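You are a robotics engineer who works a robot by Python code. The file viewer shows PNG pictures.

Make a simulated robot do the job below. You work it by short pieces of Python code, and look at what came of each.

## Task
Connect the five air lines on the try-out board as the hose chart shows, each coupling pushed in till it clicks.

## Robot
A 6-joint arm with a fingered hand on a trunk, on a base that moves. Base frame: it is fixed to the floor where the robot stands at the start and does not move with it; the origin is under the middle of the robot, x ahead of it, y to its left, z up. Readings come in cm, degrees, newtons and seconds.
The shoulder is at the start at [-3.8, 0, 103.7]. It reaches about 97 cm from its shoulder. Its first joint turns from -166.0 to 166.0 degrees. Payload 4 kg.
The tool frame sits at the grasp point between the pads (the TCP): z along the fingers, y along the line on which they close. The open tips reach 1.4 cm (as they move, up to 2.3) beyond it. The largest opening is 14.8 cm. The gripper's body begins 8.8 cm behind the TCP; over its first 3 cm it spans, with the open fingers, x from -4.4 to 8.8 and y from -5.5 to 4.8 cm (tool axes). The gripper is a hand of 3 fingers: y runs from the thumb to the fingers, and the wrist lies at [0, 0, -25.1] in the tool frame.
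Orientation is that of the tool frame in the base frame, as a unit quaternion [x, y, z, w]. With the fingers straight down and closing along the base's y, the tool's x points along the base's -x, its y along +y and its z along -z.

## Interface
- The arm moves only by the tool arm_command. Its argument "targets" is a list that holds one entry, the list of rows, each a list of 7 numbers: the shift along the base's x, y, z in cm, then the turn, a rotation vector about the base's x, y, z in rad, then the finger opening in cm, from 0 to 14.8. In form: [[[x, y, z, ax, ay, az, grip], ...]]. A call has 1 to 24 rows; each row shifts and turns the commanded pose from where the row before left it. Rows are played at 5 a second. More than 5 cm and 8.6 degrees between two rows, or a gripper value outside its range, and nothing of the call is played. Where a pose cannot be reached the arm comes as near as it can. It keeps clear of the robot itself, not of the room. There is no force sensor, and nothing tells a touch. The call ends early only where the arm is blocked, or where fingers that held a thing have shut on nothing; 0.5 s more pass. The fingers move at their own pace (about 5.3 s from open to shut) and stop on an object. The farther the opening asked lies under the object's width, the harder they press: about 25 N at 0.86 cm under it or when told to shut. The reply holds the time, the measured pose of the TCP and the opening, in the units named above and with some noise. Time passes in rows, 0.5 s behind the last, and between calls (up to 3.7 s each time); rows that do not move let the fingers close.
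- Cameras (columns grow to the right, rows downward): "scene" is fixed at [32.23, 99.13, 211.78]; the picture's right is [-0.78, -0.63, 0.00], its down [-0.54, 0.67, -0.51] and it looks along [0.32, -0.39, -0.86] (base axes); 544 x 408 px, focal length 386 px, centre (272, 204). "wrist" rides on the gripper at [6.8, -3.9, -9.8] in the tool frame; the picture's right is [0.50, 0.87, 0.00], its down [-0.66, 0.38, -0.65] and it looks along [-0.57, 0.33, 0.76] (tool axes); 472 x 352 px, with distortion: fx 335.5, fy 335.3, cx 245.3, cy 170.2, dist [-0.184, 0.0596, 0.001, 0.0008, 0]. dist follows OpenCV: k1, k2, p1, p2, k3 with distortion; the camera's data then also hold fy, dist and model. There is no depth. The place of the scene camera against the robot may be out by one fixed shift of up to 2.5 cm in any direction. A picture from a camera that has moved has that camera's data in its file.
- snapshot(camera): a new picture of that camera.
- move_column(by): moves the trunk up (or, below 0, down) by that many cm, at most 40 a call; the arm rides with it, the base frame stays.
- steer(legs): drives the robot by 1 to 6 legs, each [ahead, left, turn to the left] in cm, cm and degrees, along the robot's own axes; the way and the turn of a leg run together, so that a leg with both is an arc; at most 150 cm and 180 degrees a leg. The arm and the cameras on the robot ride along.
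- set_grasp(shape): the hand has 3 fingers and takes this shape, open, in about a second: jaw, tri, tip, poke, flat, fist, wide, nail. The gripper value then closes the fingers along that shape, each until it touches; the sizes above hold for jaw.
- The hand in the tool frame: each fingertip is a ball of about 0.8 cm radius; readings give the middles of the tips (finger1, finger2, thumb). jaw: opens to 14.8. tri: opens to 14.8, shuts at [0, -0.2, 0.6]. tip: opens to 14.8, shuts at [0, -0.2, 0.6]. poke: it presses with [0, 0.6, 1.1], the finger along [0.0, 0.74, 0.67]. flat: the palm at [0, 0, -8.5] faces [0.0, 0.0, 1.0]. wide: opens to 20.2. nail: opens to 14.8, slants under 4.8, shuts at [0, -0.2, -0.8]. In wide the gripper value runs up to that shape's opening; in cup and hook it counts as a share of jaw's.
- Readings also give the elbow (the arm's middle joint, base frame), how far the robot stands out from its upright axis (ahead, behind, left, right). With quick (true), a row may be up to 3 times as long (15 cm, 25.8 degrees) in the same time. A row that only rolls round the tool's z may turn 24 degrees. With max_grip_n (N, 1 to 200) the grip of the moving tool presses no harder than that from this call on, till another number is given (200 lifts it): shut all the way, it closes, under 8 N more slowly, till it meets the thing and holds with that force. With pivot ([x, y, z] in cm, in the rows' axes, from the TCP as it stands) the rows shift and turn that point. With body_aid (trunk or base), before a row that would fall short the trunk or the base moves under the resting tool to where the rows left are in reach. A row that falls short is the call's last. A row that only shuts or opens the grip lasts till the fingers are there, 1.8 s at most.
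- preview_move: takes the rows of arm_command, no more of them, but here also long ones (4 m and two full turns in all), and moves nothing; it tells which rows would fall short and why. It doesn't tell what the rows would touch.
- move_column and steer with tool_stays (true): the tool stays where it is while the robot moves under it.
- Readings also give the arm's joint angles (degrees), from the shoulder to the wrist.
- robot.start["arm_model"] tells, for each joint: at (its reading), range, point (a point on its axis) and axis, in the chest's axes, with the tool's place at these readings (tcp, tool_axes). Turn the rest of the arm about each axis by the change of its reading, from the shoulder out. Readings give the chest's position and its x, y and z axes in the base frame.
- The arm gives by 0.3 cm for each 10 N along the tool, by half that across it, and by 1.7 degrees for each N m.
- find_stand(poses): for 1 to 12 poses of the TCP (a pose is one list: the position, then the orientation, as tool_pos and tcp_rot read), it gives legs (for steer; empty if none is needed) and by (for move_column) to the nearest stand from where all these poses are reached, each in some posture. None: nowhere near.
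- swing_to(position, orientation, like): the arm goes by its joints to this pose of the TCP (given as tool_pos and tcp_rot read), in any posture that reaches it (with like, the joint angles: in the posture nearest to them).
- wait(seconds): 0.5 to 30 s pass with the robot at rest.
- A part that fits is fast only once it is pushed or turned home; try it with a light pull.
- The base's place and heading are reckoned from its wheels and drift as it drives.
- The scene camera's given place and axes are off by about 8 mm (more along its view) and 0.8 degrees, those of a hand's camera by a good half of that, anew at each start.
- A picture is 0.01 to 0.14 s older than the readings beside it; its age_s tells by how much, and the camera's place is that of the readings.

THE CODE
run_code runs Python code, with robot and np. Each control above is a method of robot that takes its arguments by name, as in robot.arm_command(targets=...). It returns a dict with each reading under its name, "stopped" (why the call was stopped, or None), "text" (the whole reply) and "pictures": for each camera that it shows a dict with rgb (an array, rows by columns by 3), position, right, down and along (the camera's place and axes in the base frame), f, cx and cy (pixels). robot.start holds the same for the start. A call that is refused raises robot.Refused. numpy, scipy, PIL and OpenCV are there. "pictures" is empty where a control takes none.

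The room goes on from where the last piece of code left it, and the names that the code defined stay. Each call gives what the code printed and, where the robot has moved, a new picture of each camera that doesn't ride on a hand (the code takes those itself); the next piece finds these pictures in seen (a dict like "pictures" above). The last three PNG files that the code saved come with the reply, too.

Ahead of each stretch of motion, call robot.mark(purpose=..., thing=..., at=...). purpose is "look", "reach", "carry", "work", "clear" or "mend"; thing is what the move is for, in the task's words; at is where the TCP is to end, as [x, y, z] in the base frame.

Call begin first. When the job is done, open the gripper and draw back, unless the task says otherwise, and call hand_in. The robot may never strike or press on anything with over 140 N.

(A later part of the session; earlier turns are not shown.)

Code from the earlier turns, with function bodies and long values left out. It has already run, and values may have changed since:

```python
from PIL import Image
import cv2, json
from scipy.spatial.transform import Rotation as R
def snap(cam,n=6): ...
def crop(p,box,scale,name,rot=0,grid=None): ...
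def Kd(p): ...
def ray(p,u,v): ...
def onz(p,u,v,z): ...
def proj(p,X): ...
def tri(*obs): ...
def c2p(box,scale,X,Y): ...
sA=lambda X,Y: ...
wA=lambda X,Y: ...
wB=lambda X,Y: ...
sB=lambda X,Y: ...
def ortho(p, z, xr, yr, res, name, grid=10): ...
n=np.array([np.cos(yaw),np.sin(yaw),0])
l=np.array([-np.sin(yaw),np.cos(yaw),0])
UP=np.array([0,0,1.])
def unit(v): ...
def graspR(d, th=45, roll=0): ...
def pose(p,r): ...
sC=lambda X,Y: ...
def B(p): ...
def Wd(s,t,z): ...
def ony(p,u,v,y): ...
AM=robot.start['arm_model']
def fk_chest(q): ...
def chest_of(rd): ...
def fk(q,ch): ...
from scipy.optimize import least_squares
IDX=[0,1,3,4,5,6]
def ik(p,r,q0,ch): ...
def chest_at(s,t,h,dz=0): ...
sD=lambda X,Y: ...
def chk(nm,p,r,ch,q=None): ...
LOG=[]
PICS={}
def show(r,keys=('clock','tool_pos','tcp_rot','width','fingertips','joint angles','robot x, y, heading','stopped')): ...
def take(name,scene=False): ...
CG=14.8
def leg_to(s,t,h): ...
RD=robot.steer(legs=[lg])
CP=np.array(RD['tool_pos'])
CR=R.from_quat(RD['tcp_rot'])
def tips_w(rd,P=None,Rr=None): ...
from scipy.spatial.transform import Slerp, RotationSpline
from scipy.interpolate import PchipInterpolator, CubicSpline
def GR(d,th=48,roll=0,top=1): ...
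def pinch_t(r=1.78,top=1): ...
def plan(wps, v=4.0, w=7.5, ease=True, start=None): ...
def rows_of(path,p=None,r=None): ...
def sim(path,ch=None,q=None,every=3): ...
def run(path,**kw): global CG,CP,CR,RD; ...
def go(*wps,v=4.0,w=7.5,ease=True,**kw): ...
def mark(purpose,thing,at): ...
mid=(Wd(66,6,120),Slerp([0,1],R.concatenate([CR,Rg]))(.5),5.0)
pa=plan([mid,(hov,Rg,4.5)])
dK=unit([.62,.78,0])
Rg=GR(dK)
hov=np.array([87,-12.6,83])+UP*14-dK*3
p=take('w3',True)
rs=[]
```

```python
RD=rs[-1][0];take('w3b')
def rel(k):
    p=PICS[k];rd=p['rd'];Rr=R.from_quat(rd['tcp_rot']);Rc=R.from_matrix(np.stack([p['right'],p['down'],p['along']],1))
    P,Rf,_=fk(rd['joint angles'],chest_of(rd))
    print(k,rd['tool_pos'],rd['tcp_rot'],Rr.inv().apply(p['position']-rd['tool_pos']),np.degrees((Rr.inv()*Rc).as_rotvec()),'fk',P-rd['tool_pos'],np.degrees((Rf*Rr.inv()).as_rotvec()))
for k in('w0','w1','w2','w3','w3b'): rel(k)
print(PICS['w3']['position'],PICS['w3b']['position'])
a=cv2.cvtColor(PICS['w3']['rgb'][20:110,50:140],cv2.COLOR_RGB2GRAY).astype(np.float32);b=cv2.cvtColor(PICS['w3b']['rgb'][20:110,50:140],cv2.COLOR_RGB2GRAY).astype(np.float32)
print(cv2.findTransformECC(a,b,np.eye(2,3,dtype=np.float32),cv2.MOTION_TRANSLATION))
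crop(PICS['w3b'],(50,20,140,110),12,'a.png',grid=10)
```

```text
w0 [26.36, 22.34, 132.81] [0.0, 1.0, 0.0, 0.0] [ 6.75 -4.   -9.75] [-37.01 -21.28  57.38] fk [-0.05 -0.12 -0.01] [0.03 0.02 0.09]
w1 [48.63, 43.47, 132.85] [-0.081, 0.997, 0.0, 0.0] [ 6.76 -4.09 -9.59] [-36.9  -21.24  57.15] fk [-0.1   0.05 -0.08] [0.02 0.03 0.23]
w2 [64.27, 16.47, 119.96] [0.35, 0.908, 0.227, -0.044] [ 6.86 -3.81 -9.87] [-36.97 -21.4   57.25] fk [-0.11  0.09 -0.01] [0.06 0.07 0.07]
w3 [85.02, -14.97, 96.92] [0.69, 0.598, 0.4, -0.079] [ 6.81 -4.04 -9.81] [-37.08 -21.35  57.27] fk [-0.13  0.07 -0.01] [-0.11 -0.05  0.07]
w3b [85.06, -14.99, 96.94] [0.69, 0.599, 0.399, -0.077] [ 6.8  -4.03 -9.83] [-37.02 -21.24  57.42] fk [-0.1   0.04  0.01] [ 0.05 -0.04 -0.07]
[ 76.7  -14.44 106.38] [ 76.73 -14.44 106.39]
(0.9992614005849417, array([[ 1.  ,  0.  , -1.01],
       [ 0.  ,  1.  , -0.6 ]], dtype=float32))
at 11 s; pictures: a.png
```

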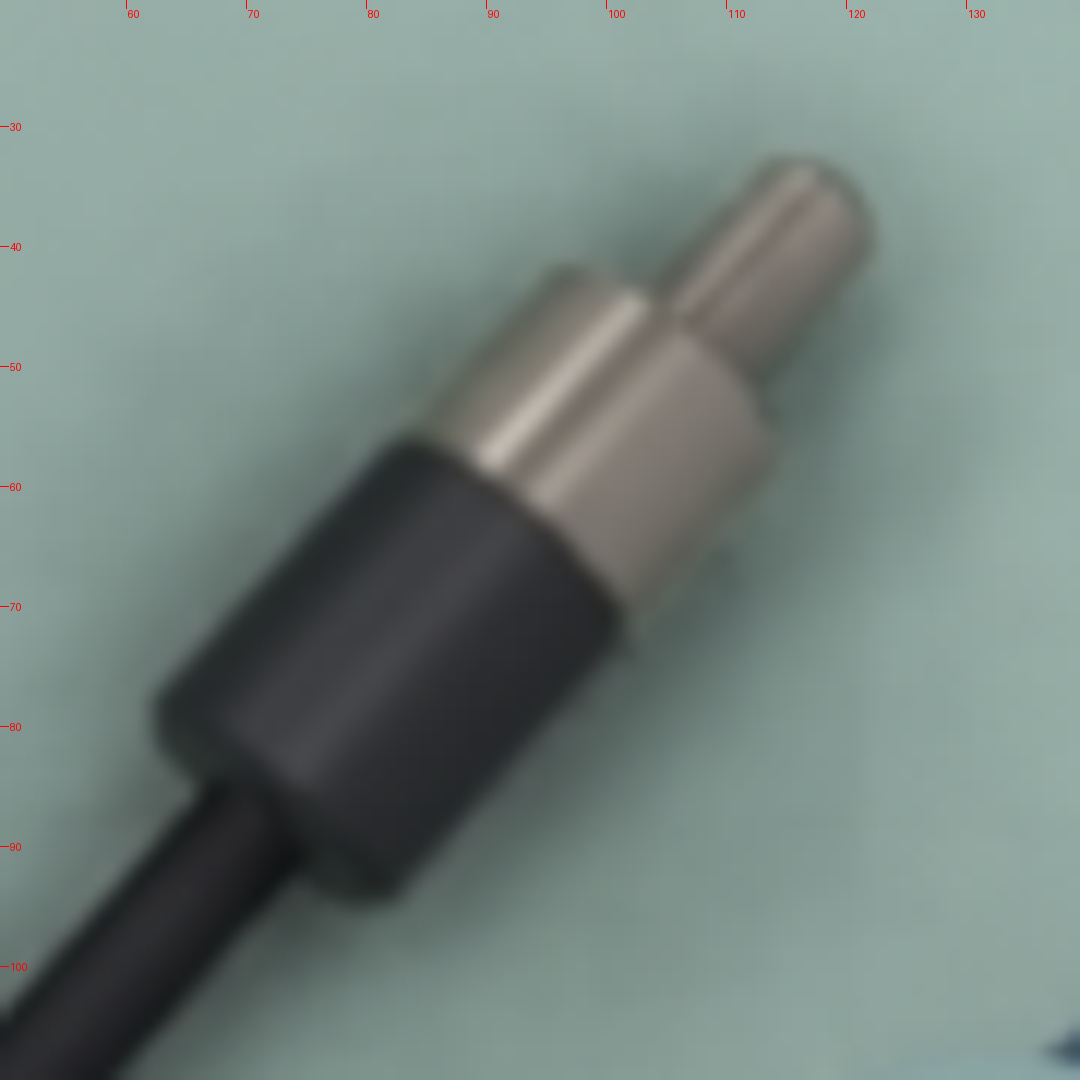

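```python
HEp0=np.array([6.8,-3.93,-9.8]);_al=unit([-.566,.3268,.757]);_ri=np.array([.5,.866025,0]);HEr0=R.from_matrix(np.stack([_ri,np.cross(_al,_ri),_al],1))
def toolpose(p):
    rd=p['rd'];Rr=R.from_quat(rd['tcp_rot']);P,Rf,_=fk(rd['joint angles'],chest_of(rd))
    Ps=[np.array(rd['tool_pos']),P];Rs=[Rr,Rf]
    if 'dist' in p:
        Rs.append(R.from_matrix(np.stack([p['right'],p['down'],p['along']],1))*HEr0.inv())
    Rm=R.concatenate(Rs).mean()
    if 'dist' in p: Ps.append(p['position']-Rm.apply(HEp0))
    return np.mean(Ps,0),Rm
def fastproj(K,d,o,Rm,X):
    C=(X-o)@Rm;x=C[...,0]/C[...,2];y=C[...,1]/C[...,2];r2=x*x+y*y;k=1+d[0]*r2+d[1]*r2*r2
    return np.stack([K[0,0]*(x*k+2*d[2]*x*y+d[3]*(r2+2*x*x))+K[0,2],K[1,1]*(y*k+d[2]*(r2+2*y*y)+2*d[3]*x*y)+K[1,2]],-1)
def proj(p,X):
    K,d=Kd(p);return fastproj(K,d,np.array(p['position']),np.stack([p['right'],p['down'],p['along']],1),np.array(X,float))
def rect(p,O,a,b,ar,br,res):
    A,Bb=np.meshgrid(np.arange(ar[0],ar[1],1/res),np.arange(br[0],br[1],1/res))
    uv=proj(p,O+A[...,None]*a+Bb[...,None]*b).astype(np.float32)
    return cv2.remap(p['rgb'],uv[...,0],uv[...,1],cv2.INTER_CUBIC),uv
def c3(X,Y): return (X/3-.5,Y/3-.5)
w1,w2=PICS['w1'],PICS['w2']
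cp=[tri((w1,*c3(*a)),(w2,*c3(*b))) for a,b in(((247,266),(906,186)),((313,305),(997,146)),((482,371),(1189,16)),((226,370),(1027,270)),((295,99),(708,46)),((162,51),(546,165)),((319,488),(1233,247)))]
for c in cp: print(B(c[0]),c[1])
X=np.array([c[0] for c in cp]);cn=np.linalg.svd(X-X.mean(0))[2][2];cn*=np.sign(cn[2]);print(cn)
ca=unit(np.cross(UP,cn));cb=np.cross(ca,cn);CO=X.mean(0);print(ca,cb)
ims=[rect(PICS[k],CO,ca,cb,(-16,36),(-20,18),12)[0] for k in('w0','w1','w2','Sw0')]
Image.fromarray(np.vstack([np.hstack(ims[:2]),np.hstack(ims[2:])])).save('a.png')
```

```text
[79.7  20.51 97.94] [0.03, 0.03]
[79.64 24.41 98.83] [0.06, 0.06]
[ 77.83  33.44 100.5 ] [0.02, 0.02]
[ 82.35  22.03 102.92] [0.05, 0.05]
[74.77 18.11 88.35] [0.01, 0.01]
[76.51  9.69 86.5 ] [0.02, 0.02]
[ 83.12  28.52 107.15] [0.02, 0.02]
[-0.79 -0.37  0.49]
[ 0.43 -0.91  0.  ] [-0.45 -0.21 -0.87]
at 11 s; pictures: a.png
```

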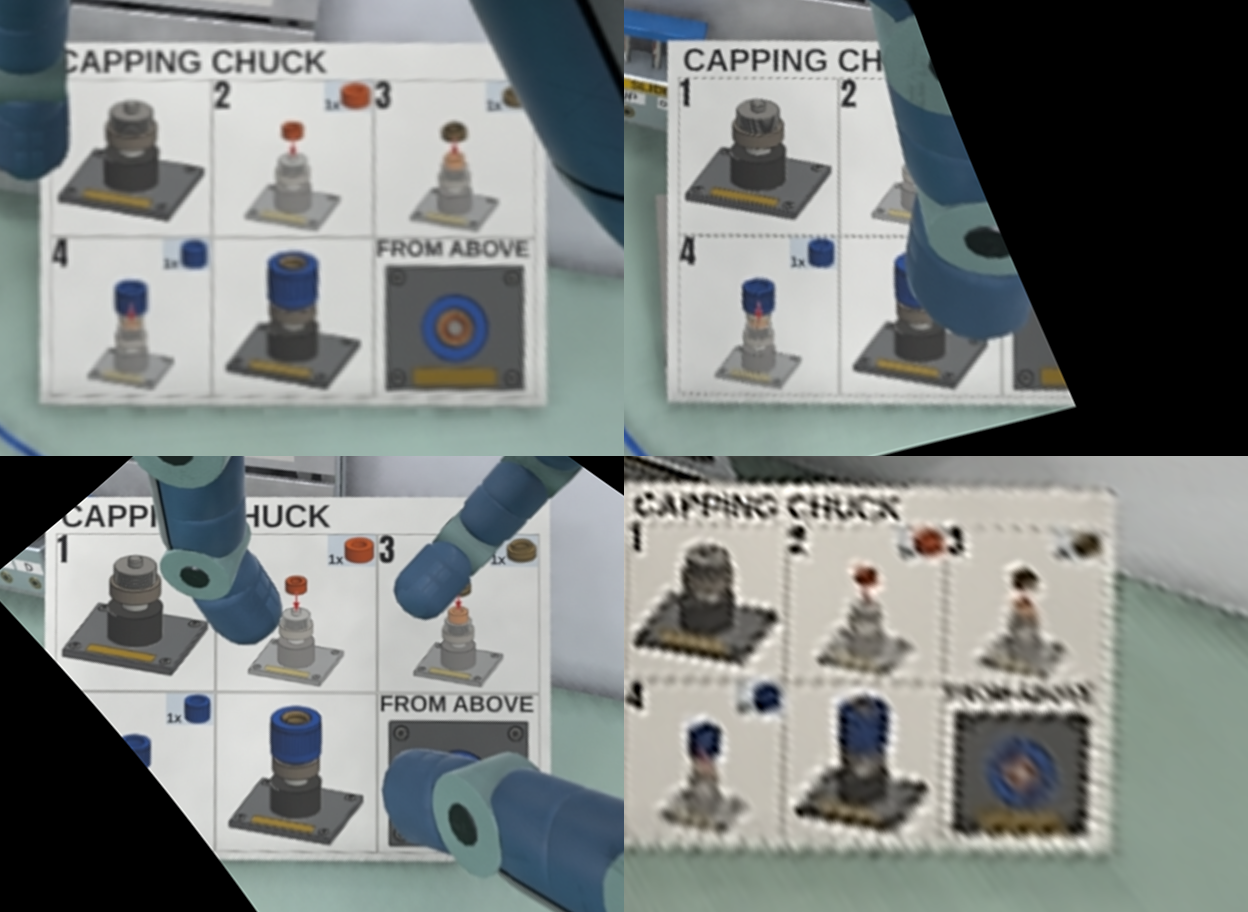

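```python
OBS=[]  # (pic, landmark, u, v, sigma)
def gray(im): return cv2.cvtColor(im,cv2.COLOR_RGB2GRAY).astype(np.float32)
def subpk(m):
    _,mx,_,(x,y)=cv2.minMaxLoc(m)
    if not(0<x<m.shape[1]-1 and 0<y<m.shape[0]-1): return x,y,0
    dx=(m[y,x-1]-m[y,x+1])/(2*(m[y,x-1]-2*m[y,x]+m[y,x+1]));dy=(m[y-1,x]-m[y+1,x])/(2*(m[y-1,x]-2*m[y,x]+m[y+1,x]))
    return x+dx,y+dy,mx
rc={k:rect(PICS[k],CO,ca,cb,(-22,36),(-22,18),12) for k in('w0','w1','w2','Sw0')}
cent=[(100,62),(150,62),(260,62),(305,62),(128,115),(80,195),(185,180),(160,205),(222,95),(355,97),(385,97),(292,133),(292,200),(453,135),(453,200),(60,255),(192,255),(130,298),(130,365),(292,270),(250,360),(335,365),(410,250),(500,250),(402,278),(510,278),(454,328),(402,375),(510,375)]
ref=gray(rc['w0'][0])
for i,(x,y) in enumerate(cent):
    x+=72;y+=24;h=20;tp=ref[y-h:y+h+1,x-h:x+h+1];OBS.append(('w0','card%d'%i,*rc['w0'][1][y,x],.3));s=[]
    for k,(ox,oy),sg,bl_ in(('w1',(3,-2),.3,1.3),('w2',(3,-2),.3,1.8),('Sw0',(-45,-14),.5,.5)):
        im=cv2.GaussianBlur(gray(rc[k][0]),(0,0),bl_);m=18 if k=='Sw0' else 8
        tq=cv2.GaussianBlur(ref,(0,0),2)[y-h:y+h+1,x-h:x+h+1] if k=='Sw0' else tp
        M=cv2.matchTemplate(im[y+oy-h-m:y+oy+h+m+1,x+ox-h-m:x+ox+h+m+1],tq,cv2.TM_CCOEFF_NORMED);a,b,c=subpk(M);s.append(round(c,2))
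        if c>(.8 if k=='Sw0' else .96):
            uv=[cv2.getRectSubPix(rc[k][1][...,j].copy(),(1,1),(x+ox-m+a,y+oy-m+b))[0,0] for j in(0,1)];OBS.append((k,'card%d'%i,*uv,sg))
    print(i,s,end='; ')
def blob(k,u,v,kind,rad):
    im=PICS[k]['rgb'].astype(float);Y,X=np.mgrid[:im.shape[0],:im.shape[1]]
    f={'blue':im[...,2]-im[...,0],'dark':-im.mean(2),'brass':im[...,0]-im[...,2],'nb':-im[...,2]}[kind]
    for it in range(15):
        d2=(X-u)**2+(Y-v)**2;m=d2<(1.6*rad)**2;w=np.clip(f-np.percentile(f[m],35),0,None)*np.exp(-d2/(2*(rad*.8)**2))*m
        u,v=(w*X).sum()/w.sum(),(w*Y).sum()/w.sum()
    return u,v
man={'w0':{'D':wB(314,223),'C':wB(420,245),'B':wB(521,265),'A':wB(621,282),'P':wB(716,298)},
'w1':{'D':c3(682,578),'C':c3(740,601),'B':c3(795,623),'A':c3(848,645),'P':c3(898,665),'UP':c3(550,522)},'w2':{'D':c3(1342,73),'C':c3(1393,41)}}
for k in man:
    for nm,uv in man[k].items(): OBS.append((k,nm,*blob(k,*uv,'nb',4),.5))
for k,nm,uv in(('w0','screw',wB(1035,704)),('w1','screw',c3(1047,906)),('Sw0','screw',sB(329,1267))): OBS.append((k,nm,*blob(k,*uv,'dark',2),.4))
for nm,d in{'b1a':{'w0':wA(168,234),'Sw0':sA(1098,174)},'b1b':{'w0':wA(283,158),'Sw0':sA(1162,265)},'b2a':{'w0':wA(1018,531),'w1':c3(1058,260),'Sw0':sA(671,868)},'b2b':{'w0':wA(1105,449),'w1':c3(1131,192),'Sw0':sA(777,954)}}.items():
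    for k,uv in d.items(): OBS.append((k,nm,*uv,.6))
for nm,d in{'k1a':{'w0':wA(1174,629),'w1':c3(1161,380),'Sw0':sA(471,1079)},'k1b':{'w0':wA(1219,683),'w1':c3(1187,436),'Sw0':sA(354,1165)}}.items():
    for k,uv in d.items(): OBS.append((k,nm,*uv,.6))
OBS+= [('w0','OUT',*wB(927,337),.5),('w1','OUT',*c3(1006,708),.5),('w3b','k2b',*c2p((50,20),12,392,671),.6),('Sw0','k2b',*sD(317,470),.7)]
# fingertips
TIPOBS=[('w3b',2,*c3(503,361),1.5),('w3b',0,*c3(970,358),1.5),('w3b',1,*c3(738.5,633.5),1.5),
('w2',2,*c3(479,352),1.5),('w2',0,*c3(990,349),1.5),('w2',1,*c3(738,644),1.5),
('w1',2,*c3(80,182),2.5),('w1',0,*c3(1393,174),2.5),('w1',1,*c3(740,823),2),
('Sw1',0,*c2p((310,80),9,658,1212),.8),('Sw1',1,*c2p((310,80),9,155,987),.8),
('Sw0',0,*c2p((380,70),5,620,690),.8),('Sw0',1,*c2p((380,70),5,341,535),.8),
('Sw3',2,*c2p((300,40),9,408,604),.8),('Sw3',0,*c2p((300,40),9,335,518),.8)]
def drift(x): # odometry frame of a stand -> map frame ; x=(dx,dy,dyaw deg) about a point on the bench
    Rz=R.from_euler('z',x[2],degrees=True);c=Wd(80,45,0);return Rz,c-Rz.apply(c)+np.array([x[0],x[1],0])
CAL={'he':np.zeros(6),'sc':np.zeros(6),'dr':{},'dp':{},'lm':{},'f':np.zeros(2)}
def camof(k,C=None):
    C=C or CAL;p=PICS[k]
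    if 'tp' not in p: p['tp']=toolpose(p);p['K'],p['d']=Kd(p)
    P,Rt=p['tp'];dp=C['dp'].get(k,np.zeros(6));P=P+dp[:3];Rt=R.from_rotvec(np.radians(dp[3:]))*Rt
    Rz,tz=drift(C['dr'].get(p['stand'],np.zeros(3)));P=Rz.apply(P)+tz;Rt=Rz*Rt;K=p['K'].copy()
    if k[0]=='S':
        R0=R.from_matrix(np.stack([p['right'],p['down'],p['along']],1));o=p['position']+C['sc'][:3];Rc=R0*R.from_rotvec(np.radians(C['sc'][3:]));K[:2,:2]*=1+C['f'][1]/100
    else:
        o=P+Rt.apply(HEp0+C['he'][:3]);Rc=Rt*HEr0*R.from_rotvec(np.radians(C['he'][3:]));K[:2,:2]*=1+C['f'][0]/100
    return K,p['d'],o,Rc.as_matrix(),P,Rt
def cam(k):
    K,d,o,Rm,P,Rt=camof(k);return dict(rgb=PICS[k]['rgb'],position=o,right=Rm[:,0],down=Rm[:,1],along=Rm[:,2],f=K[0,0],fy=K[1,1],cx=K[0,2],cy=K[1,2],dist=d,P=P,Rt=Rt)
def extra(C):
    L=C['lm'];r=[]
    z=[L[k][2] for k in('b1a','b1b','b2a','b2b','k1a','k1b','k2b','k2a') if k in L];r+=list((np.array(z)-np.mean(z))/.03)
    V=np.array([L[k] for k in 'PABCD']);r+=list((np.diff(V,2,axis=0)/.01).ravel());r+=[(V[0,2]-V[4,2])/.01]
    X=np.array([v for k,v in L.items() if k.startswith('card')]);X=X-X.mean(0);nn=np.linalg.svd(X,full_matrices=False)[2][2];nn*=np.sign(nn[2]);r+=list(X@nn/.02)
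    return r
def BA(verbose=True):
    global CAL
    from collections import defaultdict
    by=defaultdict(list)
    for o in OBS: by[o[1]].append(o)
    lms=[k for k in by if len(by[k])>1]
    for k in lms:
        if k not in CAL['lm']: CAL['lm'][k]=tri(*[(cam(o[0]),o[2],o[3]) for o in by[k]])[0]
    obs=[o for o in OBS if o[1] in lms];pics=sorted({o[0] for o in obs}|{o[0] for o in TIPOBS});wp=[k for k in pics if k[0]!='S']
    st=sorted({PICS[k]['stand'] for k in pics}-{1})
    x0=np.r_[CAL['he'],CAL['sc'],CAL['f'],np.ravel([CAL['dr'].get(s,np.zeros(3)) for s in st]),np.ravel([CAL['dp'].get(k,np.zeros(6)) for k in wp]),np.ravel([CAL['lm'][k] for k in lms])]
    def un(x):
        C={'he':x[:6],'sc':x[6:12],'f':x[12:14]};i=14
        C['dr']={s:x[i+3*j:i+3*j+3] for j,s in enumerate(st)};i+=3*len(st)
        C['dp']={s:x[i+6*j:i+6*j+6] for j,s in enumerate(wp)};i+=6*len(wp)
        C['lm']={s:x[i+3*j:i+3*j+3] for j,s in enumerate(lms)};return C
    po={k:[o for o in obs if o[0]==k] for k in pics};pt={k:[o for o in TIPOBS if o[0]==k] for k in pics};cache={}
    pa={k:np.array([o[2:] for o in po[k]+pt[k]],float) for k in pics}
    def f(x,rep=False):
        C=un(x);r=[]
        for k in pics:
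            key=(k,x[:14].tobytes(),C['dr'].get(PICS[k]['stand'],np.zeros(3)).tobytes(),C['dp'].get(k,np.zeros(6)).tobytes())
            if key not in cache:
                c=camof(k,C);cache[key]=c[:4]+([c[4]+c[5].apply(PICS[k]['rd']['fingertips'][o[1]]) for o in pt[k]],)
            K,d,o_,Rm,tp=cache[key]
            X=np.array([C['lm'][o[1]] for o in po[k]]+tp);e=(fastproj(K,d,o_,Rm,X)-pa[k][:,:2]);r.append((e/pa[k][:,2:]).ravel())
            if rep: print(k,len(e),'rms %.2f'%np.sqrt((e**2).mean()),[(o[1],ee.round(1).tolist()) for o,ee in zip(po[k]+pt[k],e) if np.abs(ee).max()>2*o[4] or isinstance(o[1],int)],C['dp'].get(k))
        r+=[C['he']/[.4,.4,.4,.5,.5,.5],C['sc']/[2,2,2,.8,.8,.8],C['f']/.3]+[v/[3,3,2] for v in C['dr'].values()]+[v/[.045,.045,.045,.07,.07,.07] for v in C['dp'].values()]+[extra(C)]
        return np.concatenate(r)
    s=least_squares(f,x0,loss='soft_l1',f_scale=2,max_nfev=30);C=un(s.x)
    for k in('dr','dp','lm'): C[k]={**CAL[k],**C[k]}
    CAL=C;sd=np.sqrt(np.diag(np.linalg.inv(s.jac.T@s.jac)));CAL['sd']=un(sd)
    if verbose:
        f(s.x,True);print('he',C['he'],sd[:6],'\nsc',C['sc'],sd[6:12],'f',C['f'],'dr',C['dr'])
BA()
for k,v in CAL['lm'].items():
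    if not k.startswith('card'): print(k,B(v),CAL['sd']['lm'][k])
```

```text
0 [0.97, 0.97, 0.88]; 1 [0.97, 0.4, 0.89]; 2 [0.43, 0.87, 0.89]; 3 [0.11, 0.98, 0.87]; 4 [0.99, 1.0, 0.97]; 5 [1.0, 0.99, 0.97]; 6 [0.99, 0.94, 0.96]; 7 [0.99, 0.99, 0.96]; 8 [0.99, 0, 0.93]; 9 [0, 0.99, 0.97]; 10 [0, 0.93, 0.94]; 11 [0, 0.89, 0.97]; 12 [0.08, 0.98, 0.92]; 13 [0, 0.37, 0.97]; 14 [0, 0.99, 0.91]; 15 [0.99, 0, 0.96]; 16 [1.0, 1.0, 0.98]; 17 [0.99, 0.43, 0.97]; 18 [0.96, 0, 0.85]; 19 [0.67, 1.0, 0.93]; 20 [1.0, 0.99, 0.95]; 21 [1.0, 1.0, 0.96]; 22 [0, 0.98, 0.89]; 23 [0, 0.99, 0.87]; 24 [0, 0.99, 0.97]; 25 [0, 0.99, 0.96]; 26 [0, 0.38, 0.88]; 27 [0.99, 0.98, 0.95]; 28 [0, 0, 0.95]; Sw0 39 rms 0.51 [('b1a', [-1.4, 0.1]), ('b1b', [-1.8, 0.1]), (0, [-0.1, -1.1]), (1, [1.7, -0.8])] None
Sw1 2 rms 2.33 [(0, [-0.9, -3.3]), (1, [1.6, -2.8])] None
Sw3 2 rms 2.78 [(2, [2.9, -2.6]), (0, [3.6, -1.7])] None
w0 42 rms 0.40 [('b2a', [-0.3, -1.4]), ('b2b', [-0.1, -1.8]), ('k1a', [-0.3, -1.5]), ('k1b', [0.2, -1.2])] [-0.   -0.02  0.04 -0.07 -0.24 -0.01]
w1 27 rms 2.15 [(2, [-7.2, -7.1]), (0, [10.8, -3.6]), (1, [-1.8, 3.3])] [-0.    0.37 -0.01  0.16  0.04 -0.02]
w2 22 rms 0.56 [(2, [1.6, 0.6]), (0, [-0.6, 1.6]), (1, [-1.9, -0.8])] [-0.04 -0.01 -0.33  0.04  0.1   0.12]
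w3b 4 rms 1.60 [(2, [3.7, 1.1]), (0, [-2.4, -0.1]), (1, [-0.0, 0.1])] [ 0.01  0.    0.   -0.   -0.01 -0.  ]
he [-0.4   0.11  0.9   0.03  0.37  0.1 ] [0.06 0.05 0.08 0.17 0.19 0.17] 
sc [-0.02 -0.22  0.75  0.54 -0.09  0.22] [0.48 0.56 0.76 0.2  0.23 0.23] f [ 0.13 -0.43] dr {0: array([-0.43,  0.01, -0.46])}
D [91.29 52.48 93.36] [0.35 0.38 0.33]
C [91.26 57.03 93.36] [0.35 0.41 0.33]
B [91.23 61.58 93.36] [0.37 0.44 0.33]
A [91.2  66.13 93.36] [0.38 0.48 0.33]
P [91.18 70.68 93.36] [0.4  0.52 0.33]
screw [ 97.39  87.43 106.3 ] [0.4  0.6  0.29]
b1a [61.23 20.97 82.93] [0.25 0.22 0.4 ]
b1b [56.08 24.34 82.93] [0.24 0.23 0.4 ]
b2a [63.1  64.76 82.93] [0.25 0.47 0.4 ]
b2b [56.91 65.67 82.93] [0.24 0.47 0.4 ]
k1a [66.31 77.51 82.75] [0.29 0.57 0.42]
k1b [68.92 83.06 82.93] [0.31 0.61 0.4 ]
OUT [91.57 81.49 93.22] [0.64 0.93 0.66]
k2b [ 79.57 -24.57  83.12] [0.14 0.09 0.42]
at 11 s; pictures: none, as the robot has not moved
```

```python
T_all=list(TIPOBS)
for name,flt in(('scene tips only',lambda o:o[0][0]=='S'),('no w1',lambda o:o[0]!='w1')):
    print('==',name);TIPOBS=[o for o in T_all if flt(o)];BA()
    for k in('D','P','b2a','k2b'): print(k,B(CAL['lm'][k]),CAL['sd']['lm'][k])
    for k in('w1','w2','w3b'):
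        c=cam(k);print(k,proj(c,c['P']+c['Rt'].apply(PICS[k]['rd']['fingertips'])).round(1).tolist(),[(o[1],round(o[2],1),round(o[3],1)) for o in T_all if o[0]==k])
```

```text
== scene tips only
Sw0 39 rms 0.12 [(0, [-0.2, 0.2]), (1, [0.3, 0.1])] None
Sw1 2 rms 0.37 [(0, [-0.7, 0.3]), (1, [0.2, 0.0])] None
Sw3 2 rms 0.39 [(2, [-0.0, -0.4]), (0, [0.6, 0.3])] None
w0 42 rms 0.08 [] [-0.    0.   -0.   -0.01 -0.01 -0.  ]
w1 24 rms 0.08 [] [ 0.   -0.    0.01  0.02  0.   -0.02]
w2 19 rms 0.05 [] [-0.    0.01 -0.01  0.    0.    0.02]
w3b 1 rms 0.04 [] [-0. -0. -0. -0.  0.  0.]
he [-0.01  0.02  0.26 -0.1  -0.14  0.3 ] [0.18 0.14 0.2  0.14 0.14 0.19] 
sc [ 1.18 -0.75 -1.7   1.18  0.75  0.19] [0.35 0.4  0.61 0.13 0.19 0.26] f [0.07 0.02] dr {0: array([ 0.23,  0.05, -0.26])}
D [91.24 51.62 94.12] [0.31 0.24 0.22]
P [91.34 69.59 94.12] [0.38 0.33 0.22]
b2a [62.55 62.59 85.73] [0.25 0.27 0.25]
k2b [ 78.48 -24.73  85.73] [0.14 0.13 0.25]
w1 [[460.2, 55.3], [245.5, 269.9], [33.2, 57.3]] [(2, 26.2, 60.2), (0, 463.8, 57.5), (1, 246.2, 273.8)]
w2 [[323.2, 116.0], [244.1, 207.6], [165.5, 116.8]] [(2, 159.2, 116.8), (0, 329.5, 115.8), (1, 245.5, 214.2)]
w3b [[315.3, 117.3], [246.0, 205.2], [175.0, 120.0]] [(2, 167.2, 119.8), (0, 322.8, 118.8), (1, 245.7, 210.7)]
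== no w1
Sw0 39 rms 0.17 [(0, [0.1, -0.0]), (1, [0.6, -0.4])] None
Sw1 2 rms 0.47 [(0, [0.0, 0.0]), (1, [0.8, -0.5])] None
Sw3 2 rms 1.06 [(2, [0.9, -1.0]), (0, [1.6, -0.3])] None
w0 42 rms 0.09 [] [-0.   -0.01 -0.01 -0.01  0.01 -0.  ]
w1 24 rms 0.10 [] [ 0.01 -0.02  0.02  0.03 -0.01 -0.01]
w2 22 rms 0.41 [(2, [1.6, 0.4]), (0, [-0.5, 1.0]), (1, [-1.3, -1.2])] [-0.02 -0.    0.02 -0.01  0.01  0.02]
w3b 4 rms 1.60 [(2, [3.7, 0.8]), (0, [-2.3, -0.7]), (1, [0.6, -0.3])] [-0. -0. -0. -0.  0.  0.]
he [-0.4   0.22  0.95  0.   -0.11  0.15] [0.07 0.05 0.09 0.13 0.13 0.14] 
sc [ 1.21 -0.83 -1.79  1.08  0.66  0.01] [0.35 0.36 0.52 0.12 0.19 0.2 ] f [-0.49  0.07] dr {0: array([ 0.4 ,  0.09, -0.24])}
D [91.25 51.66 93.73] [0.28 0.21 0.21]
P [91.29 69.59 93.73] [0.33 0.3  0.21]
b2a [62.62 62.6  85.25] [0.21 0.24 0.23]
k2b [ 78.9  -24.74  85.25] [0.1  0.07 0.23]
w1 [[475.5, 52.5], [245.5, 276.6], [19.5, 53.4]] [(2, 26.2, 60.2), (0, 463.8, 57.5), (1, 246.2, 273.8)]
w2 [[329.0, 116.8], [244.2, 212.9], [160.8, 117.2]] [(2, 159.2, 116.8), (0, 329.5, 115.8), (1, 245.5, 214.2)]
w3b [[320.5, 118.1], [246.3, 210.4], [170.9, 120.6]] [(2, 167.2, 119.8), (0, 322.8, 118.8), (1, 245.7, 210.7)]
at 11 s; pictures: none, as the robot has not moved
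```

```python
TIPOBS=[o for o in T_all if o[0][0]=='S'];BA(False)
Sc=cam('Sw0');zc=85.7
a=onz(Sc,*sD(258,375),zc);b=onz(Sc,*sD(317,470),zc);print(a,b,CAL['lm']['k2b'])
c=cam('w3b');e=lambda X,Y:c2p((50,20),12,X,Y)
tp=onz(c,*e(845,172),zc);rr=onz(c,*e(277,798),zc);print('k2b',tp,rr,np.linalg.norm(tp-rr),unit(tp-rr))
h1=onz(c,*c3(235,730),zc-.2);h2=onz(c,*c3(365,555),zc);print('hose a',h1,h2,unit(h2-h1))
dK=unit([.6,.8,0]);Rg=GR(dK)
tgt=a-dK*.3-Rg.apply(pinch_t())
print(tgt,CP)
go((tgt+UP*4.5-dK*1.5,Rg,3.8))
p=take('w4',True);crop(p,(0,0,472,352),3,'a.png',grid=20)
```

```text
[ 86.49 -15.14  85.7 ] [ 81.38 -12.05  85.7 ] [ 81.45 -11.72  85.73]
k2b [83.3  -8.78 85.7 ] [ 81.   -12.41  85.7 ] 4.3022166652976805 [0.53 0.85 0.  ]
hose a [ 82.23 -21.81  85.5 ] [ 84.65 -18.01  85.7 ] [0.54 0.84 0.04]
[ 86.4  -15.26  86.76] [ 85.13 -14.95  97.  ]
t 11.4 cmd [ 81.71 -30.06  91.26] off [ 0.   -0.    0.06] rot [-0.16 -0.06  0.23] w 3.52 tips [[2.18, 1.3, 0.63], [-2.17, 1.31, 0.62], [-0.08, -2.56, 0.53]] q [53.2, 62.1, 0.0, 37.2, 56.0, 86.2, -47.4]
at 11 s; pictures: scene, a.png
```

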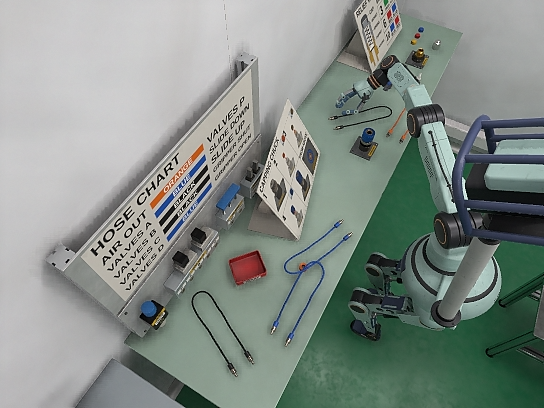

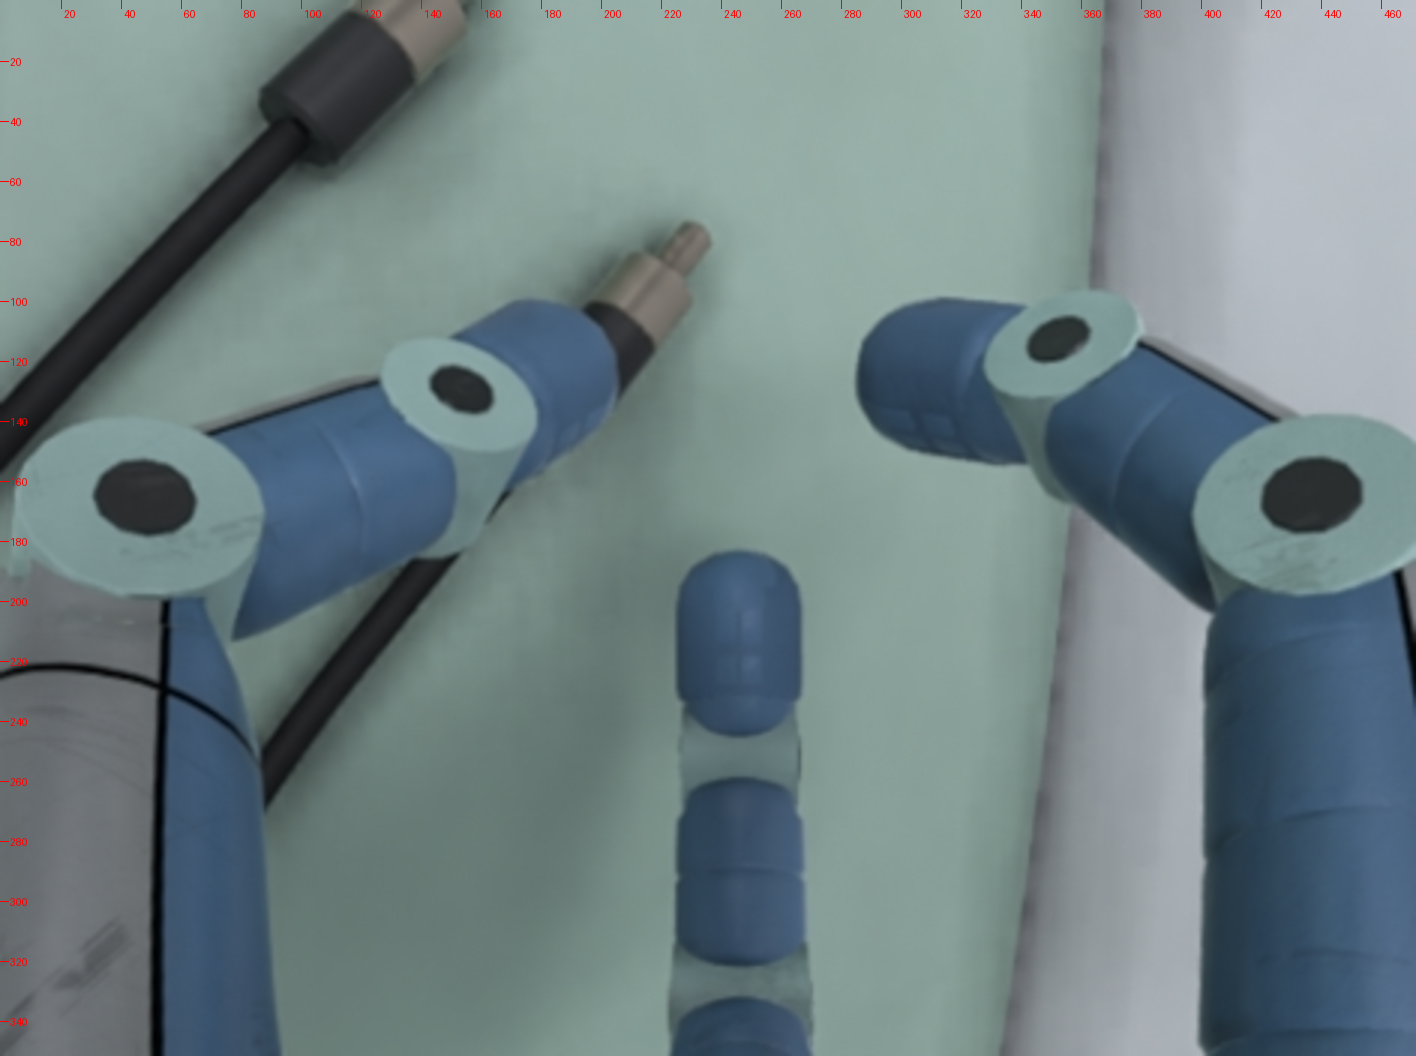

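```python
from scipy.ndimage import map_coordinates
from PIL import ImageDraw
DIM=np.array([2.0,3.2,4.3,.8,.7,.3])  # sleeve end, collar end, tip, radii
def finger_spheres(k):
    c=cam(k);S=[]
    for t in PICS[k]['rd']['fingertips']:
        t=np.array(t);r=np.hypot(t[0],t[1]);e=np.array([t[0],t[1],0])/r
        kn=e*(3.9+.5*r)+UP*(-3.55+.1*r)
        for a in np.linspace(.04,1,12): S.append(t+(kn-t)*a)
        for a in np.linspace(0,1,10): S.append(kn+(e*3.9-UP*8.8-kn)*a)
    return c['P']+c['Rt'].apply(S)
def hidden(o,X,S,rad=.98):
    D=X-o;L=np.linalg.norm(D,axis=1);D=D/L[:,None];t=(S-o)@D.T;d2=((S-o)**2).sum(1)[:,None]-t**2
    return ((d2<rad**2)&(t<L+.3)).any(0)
def plug_edges(o,p,d,dim,hose=False):
    Ls,Lm,Lt,rs,rm,rt=dim;v=o-p;ax=v@d;vp=v-ax*d;D=np.linalg.norm(vp);a=vp/D;b=np.cross(d,a);X=[];T=[]
    sl=max(0,(Lm-ax))/D
    for u0,u1,r,N in((.15,Ls-.15,rs,10),(Ls+.2+.4*sl,Lm-.12,rm,6),(Lm+.1+.63*sl,Lt-.12,rt,5))+(((-1.2,-.3,.3,5),) if hose else ()):
        ph=np.arccos(r/D)
        for sg in(1,-1):
            for u in np.linspace(u0,u1,N): X.append(p+u*d+r*(np.cos(ph)*a+sg*np.sin(ph)*b));T.append(d)
    for u,r,phs in((0,rs,np.r_[np.linspace(100,135,4),-np.linspace(100,135,4)]),(Ls,rs,np.linspace(-75,75,11)),(Lm,rm,np.r_[np.linspace(35,75,4),-np.linspace(35,75,4)]),(Lt,rt,np.linspace(-55,55,7))):
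        for ph in np.radians(phs): X.append(p+u*d+r*(np.cos(ph)*a+np.sin(ph)*b));T.append(-np.sin(ph)*a+np.cos(ph)*b)
    return np.array(X),np.array(T)
def edge_search(im,uv,nr,rng):
    s=np.arange(-rng,rng+.01,.25);P=uv[:,None]+s[None,:,None]*nr[:,None];tn=np.stack([-nr[:,1],nr[:,0]],1)[:,None]
    def smp(Q): return sum(np.stack([map_coordinates(im[...,c],[(Q+k*tn)[...,1],(Q+k*tn)[...,0]],order=1,mode='nearest') for c in range(3)],-1) for k in(-1,0,1))/3
    g=np.linalg.norm(smp(P+.8*nr[:,None])-smp(P-.8*nr[:,None]),axis=2);i=(g*np.exp(-s**2/(2*(rng*1.2)**2))).argmax(1)
    return uv+s[i][:,None]*nr,g[np.arange(len(i)),i]*((i>0)&(i<len(s)-1))
def labim(rgb):
    L=cv2.cvtColor(rgb.astype(np.float32)/255,cv2.COLOR_RGB2Lab);L[...,0]*=.4;return L
def dirv(yw,pt): return np.array([np.cos(np.radians(yw))*np.cos(np.radians(pt)),np.sin(np.radians(yw))*np.cos(np.radians(pt)),np.sin(np.radians(pt))])
def angs(d): return np.degrees(np.arctan2(d[1],d[0])),np.degrees(np.arcsin(d[2]/np.linalg.norm(d)))
def fitplug(keys,p,d,prior=None,freedim=False,name='c.png',rngs=(7,5,3,2,2),hose=False):
    x=np.r_[p,angs(d),DIM if freedim else []];cs=[cam(k) for k in keys];ims=[labim(c['rgb']) for c in cs];Ss=[finger_spheres(k) for k in keys]
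    mod=lambda x,c:plug_edges(c['position'],x[:3],dirv(*x[3:5]),x[5:] if freedim else DIM,hose)
    for rng in rngs:
        M=[]
        for c,im,S in zip(cs,ims,Ss):
            X,T=mod(x,c);uv=proj(c,X);t=proj(c,X+.01*T)-uv;t/=np.linalg.norm(t,axis=1)[:,None];nr=np.stack([t[:,1],-t[:,0]],1)
            q,g=edge_search(im,uv,nr,rng);ok=(g>1.5)&~hidden(c['position'],X,S)&(uv>3).all(1)&(uv<[468,348]).all(1);M.append((q,nr,ok))
        def f(x):
            r=[((proj(c,mod(x,c)[0])-q)*nr).sum(1)[ok]/.5 for c,(q,nr,ok) in zip(cs,M)]
            return np.concatenate(r+[np.array(prior(x[:3],dirv(*x[3:5]))) if prior else []])
        s=least_squares(f,x,loss='cauchy' if rng<=3 else 'soft_l1',f_scale=1.5);x=s.x
    sd=np.sqrt(np.diag(np.linalg.pinv(s.jac.T@s.jac)));out=[]
    for c,(q,nr,ok) in zip(cs,M):
        uv=proj(c,mod(x,c)[0]);m=uv.mean(0).astype(int);h=int(max(40,np.ptp(uv,axis=0).max()*.7));sc=640/(2*h)
        I=Image.fromarray(c['rgb']).crop((m[0]-h,m[1]-h,m[0]+h,m[1]+h)).resize((640,640),Image.BICUBIC);dr=ImageDraw.Draw(I)
        for a,b,o_ in zip(uv,q,ok):
            A=(a+.5-m+h)*sc;Bq=(b+.5-m+h)*sc
            if o_: dr.ellipse([*(Bq-2),*(Bq+2)],fill=(0,255,0))
            dr.ellipse([*(A-1.5),*(A+1.5)],fill=(255,0,0) if o_ else (255,255,0))
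        out.append(np.array(I))
    if name: Image.fromarray(np.hstack(out)).save(name)
    print('fit rear',B(x[:3]),'yaw/pitch',x[3:5],'sd',sd[:5],'n',[int(m[2].sum()) for m in M],'med',np.median(np.abs(s.fun)).round(2),x[5:])
    return (x[:3],dirv(*x[3:5]),x[5:]) if freedim else (x[:3],dirv(*x[3:5]))
pb,db,dm=fitplug(['w3b','w4'],rr,unit(tp-rr),freedim=True,name='a.png',prior=lambda p,d:[d[2]/.02],hose=True)
c=cam('w4');tpa=onz(c,*c3(699,233),pb[2]);print(tpa)
pa_,da,dm2=fitplug(['w4'],tpa-4.3*dK,dK,freedim=True,name='b.png',prior=lambda p,d:[d[2]/.005,(p[2]-pb[2])/.02,(p-(tpa-4.3*dK))@dK/.05])
```

```text
fit rear [ 77.88 -25.41  85.81] yaw/pitch [57.4  -0.55] sd [0.01 0.01 0.06 0.17 1.06] n [86, 59] med 0.44 [1.75 2.92 4.19 0.71 0.72 0.32]
[ 88.29 -12.2   85.81]
fit rear [ 82.28 -29.51  85.81] yaw/pitch [57.39 -0.02] sd [0.03 0.04 0.02 0.39 0.29] n [54] med 0.06 [1.87 3.04 4.26 0.71 0.71 0.33]
at 11 s; pictures: a.png, b.png
```

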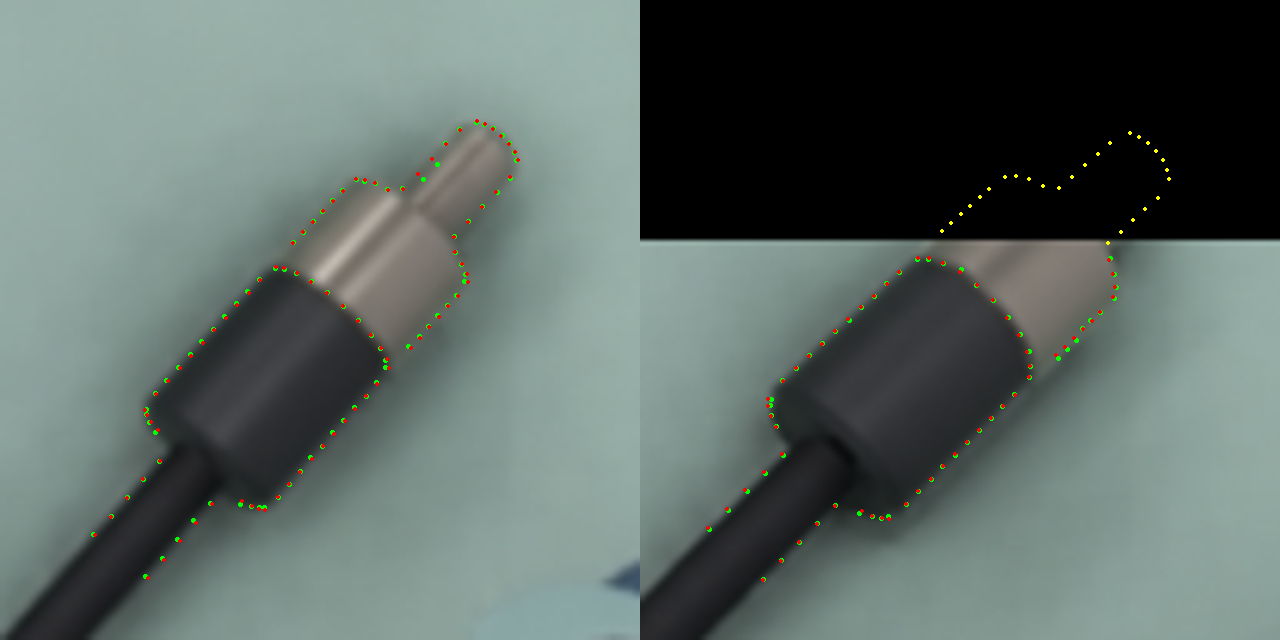

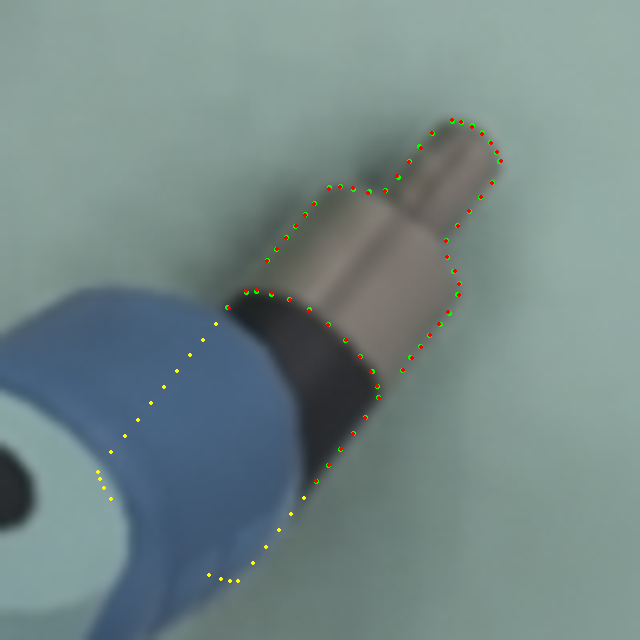

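```python
DIM=np.array([1.78,2.96,4.19,.71,.71,.325])
pa_,da=fitplug(['w4'],pa_+.08*da,da,name=None,prior=lambda p,d:[d[2]/.005,(p[2]-85.8)/.02])
TH=46;UPIN=.75
Rg=GR(da,TH);tgt=pa_+UPIN*da+UP*.1-Rg.apply(pinch_t(1.73))
go((tgt+UP*2,Rg,3.0),(tgt+UP*.25,Rg,3.0),v=1.5)
p=take('w5');crop(p,(0,0,472,352),3,'a.png',grid=20)
p5,d5=fitplug(['w5'],pa_,da,name=None,prior=lambda p,d:[d[2]/.005])
p5,d5=fitplug(['w4','w5'],pa_,da,name='b.png',prior=lambda p,d:[d[2]/.005])
def reltips(k,p,d):
    c=cam(k);T=c['P']+c['Rt'].apply(PICS[k]['rd']['fingertips'])-p;lf=unit(np.cross(UP,d));u=np.cross(d,lf)
    print('tips rel. plug (along,left,up)',(T@np.stack([d,lf,u],1)).round(2).tolist())
reltips('w5',p5,d5)
```

```text
fit rear [ 82.34 -29.45  85.8 ] yaw/pitch [57.33 -0.09] sd [0.02 0.01 0.02 0.33 0.26] n [54] med 0.04 []
t 12.9 cmd [ 82.96 -28.76  87.19] off [-0.09  0.14  0.01] rot [-0.06 -0.07  0.17] w 2.83 tips [[2.06, 1.12, 0.67], [-1.98, 1.15, 0.6], [0.01, -2.16, 0.57]] q [50.7, 67.9, 0.0, 30.5, 53.6, 86.8, -47.9]
fit rear [ 82.44 -29.44  85.67] yaw/pitch [57.29 -0.11] sd [0.04 0.01 0.05 0.25 0.27] n [74] med 0.47 []
fit rear [ 82.43 -29.44  85.69] yaw/pitch [57.29 -0.12] sd [0.03 0.01 0.04 0.22 0.25] n [54, 74] med 0.49 []
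tips rel. plug (along,left,up) [[2.99, 0.26, 2.7], [0.53, -1.8, 0.25], [0.55, 2.06, 0.31]]
at 13 s; pictures: scene, a.png, b.png
```

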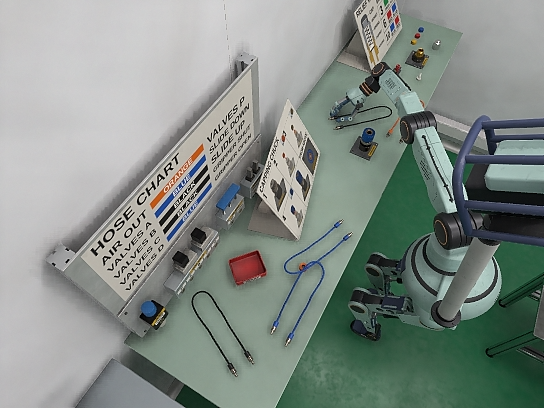

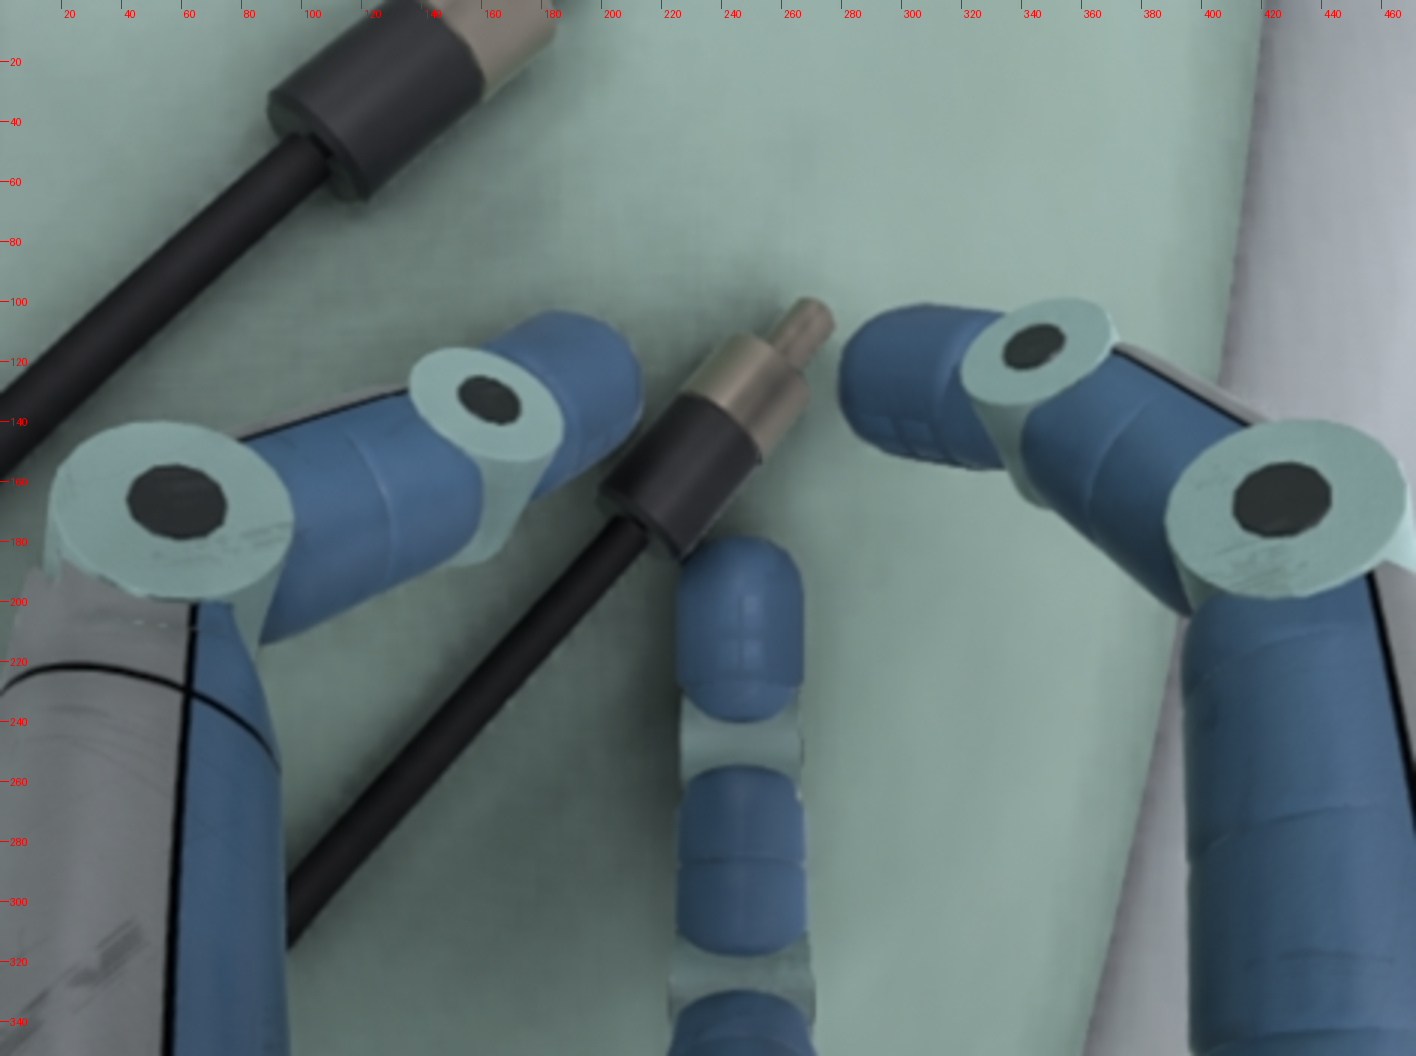

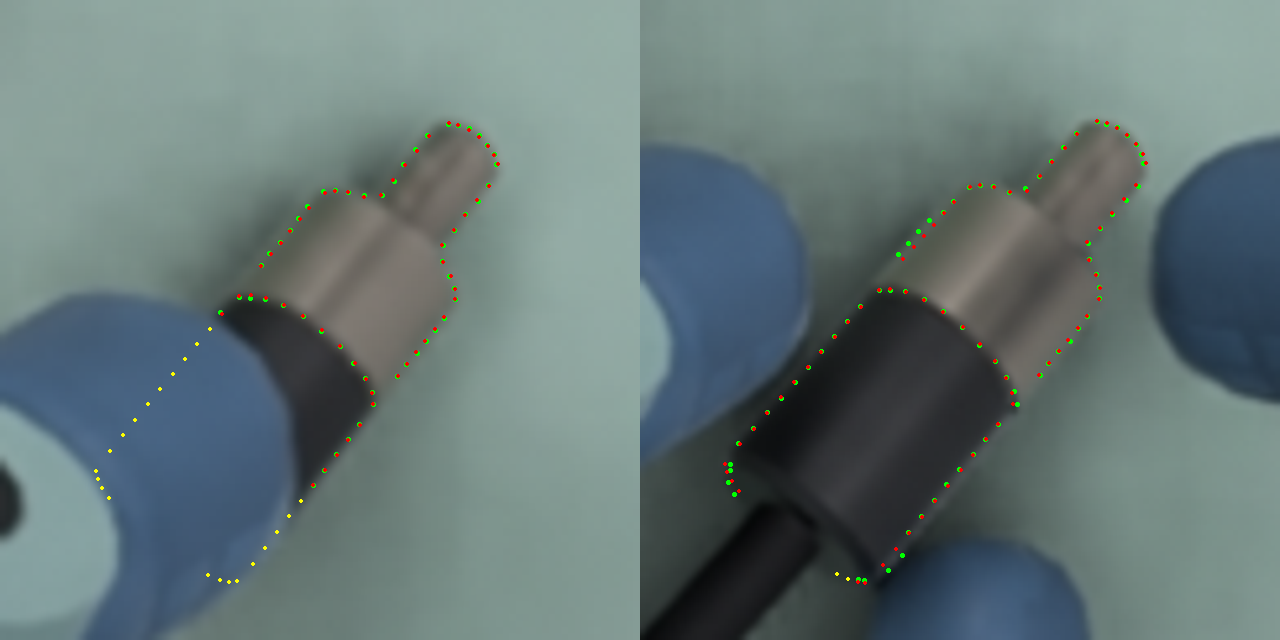

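```python
lf=np.cross(UP,d5);P1=CP-.13*lf+.15*d5
run([(P1-UP*.18,CR,1.1),(P1-UP*.3,CR,1.1),(P1-UP*.35,CR,1.1),(P1-UP*.35,CR,1.1),(P1-UP*.35,CR,1.1)])
p=take('w6');crop(p,(0,0,472,352),3,'a.png',grid=20)
p6,d6=fitplug(['w6'],p5,d5,name='b.png')
reltips('w6',p6,d6);print(RD['text'])
```

```text
t 14.4 cmd [ 83.15 -28.74  86.84] off [-0.01  0.07  0.14] rot [-0.02 -0.35 -0.09] w 1.58 tips [[0.22, 0.17, -0.06], [-0.71, 1.04, 0.37], [-0.01, -1.2, 0.33]] q [50.6, 68.6, 0.0, 29.4, 53.7, 86.8, -47.6]
fit rear [ 83.   -29.63  85.45] yaw/pitch [66.95  1.43] sd [0.05 0.01 0.06 0.74 0.93] n [38] med 0.5 []
tips rel. plug (along,left,up) [[1.06, 0.3, 1.73], [0.89, -0.91, 1.18], [0.89, 1.41, 0.82]]
clock: 14.4
tool_pos: [86.68, -14.86, 86.98]
tcp_rot: [0.665, 0.635, 0.381, -0.09]
width: 1.58
shape: jaw
fingertips: [[0.22, 0.17, -0.06], [-0.71, 1.04, 0.37], [-0.01, -1.2, 0.33]]
joint angles: [50.6, 68.6, 0.0, 29.4, 53.7, 86.8, -47.6]
elbow: [51.28, -6.94, 109.45]
joints allow a turn about the tool's z of: [220.0, -120.0]
trunk travel left (down, up): [-18.8, 12.9]
robot x, y, heading: [26.46, 16.84, 9.3]
stands out: [56.8, 31.1, 34.1, 61.1]
chest position: [19.5, 16.09, 104.24]
chest axes: [[0.9698, 0.1611, -0.1829], [-0.1639, 0.9865, -0.0003], [0.1803, 0.0302, 0.9831]]
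at 14 s; pictures: scene, a.png, b.png
```

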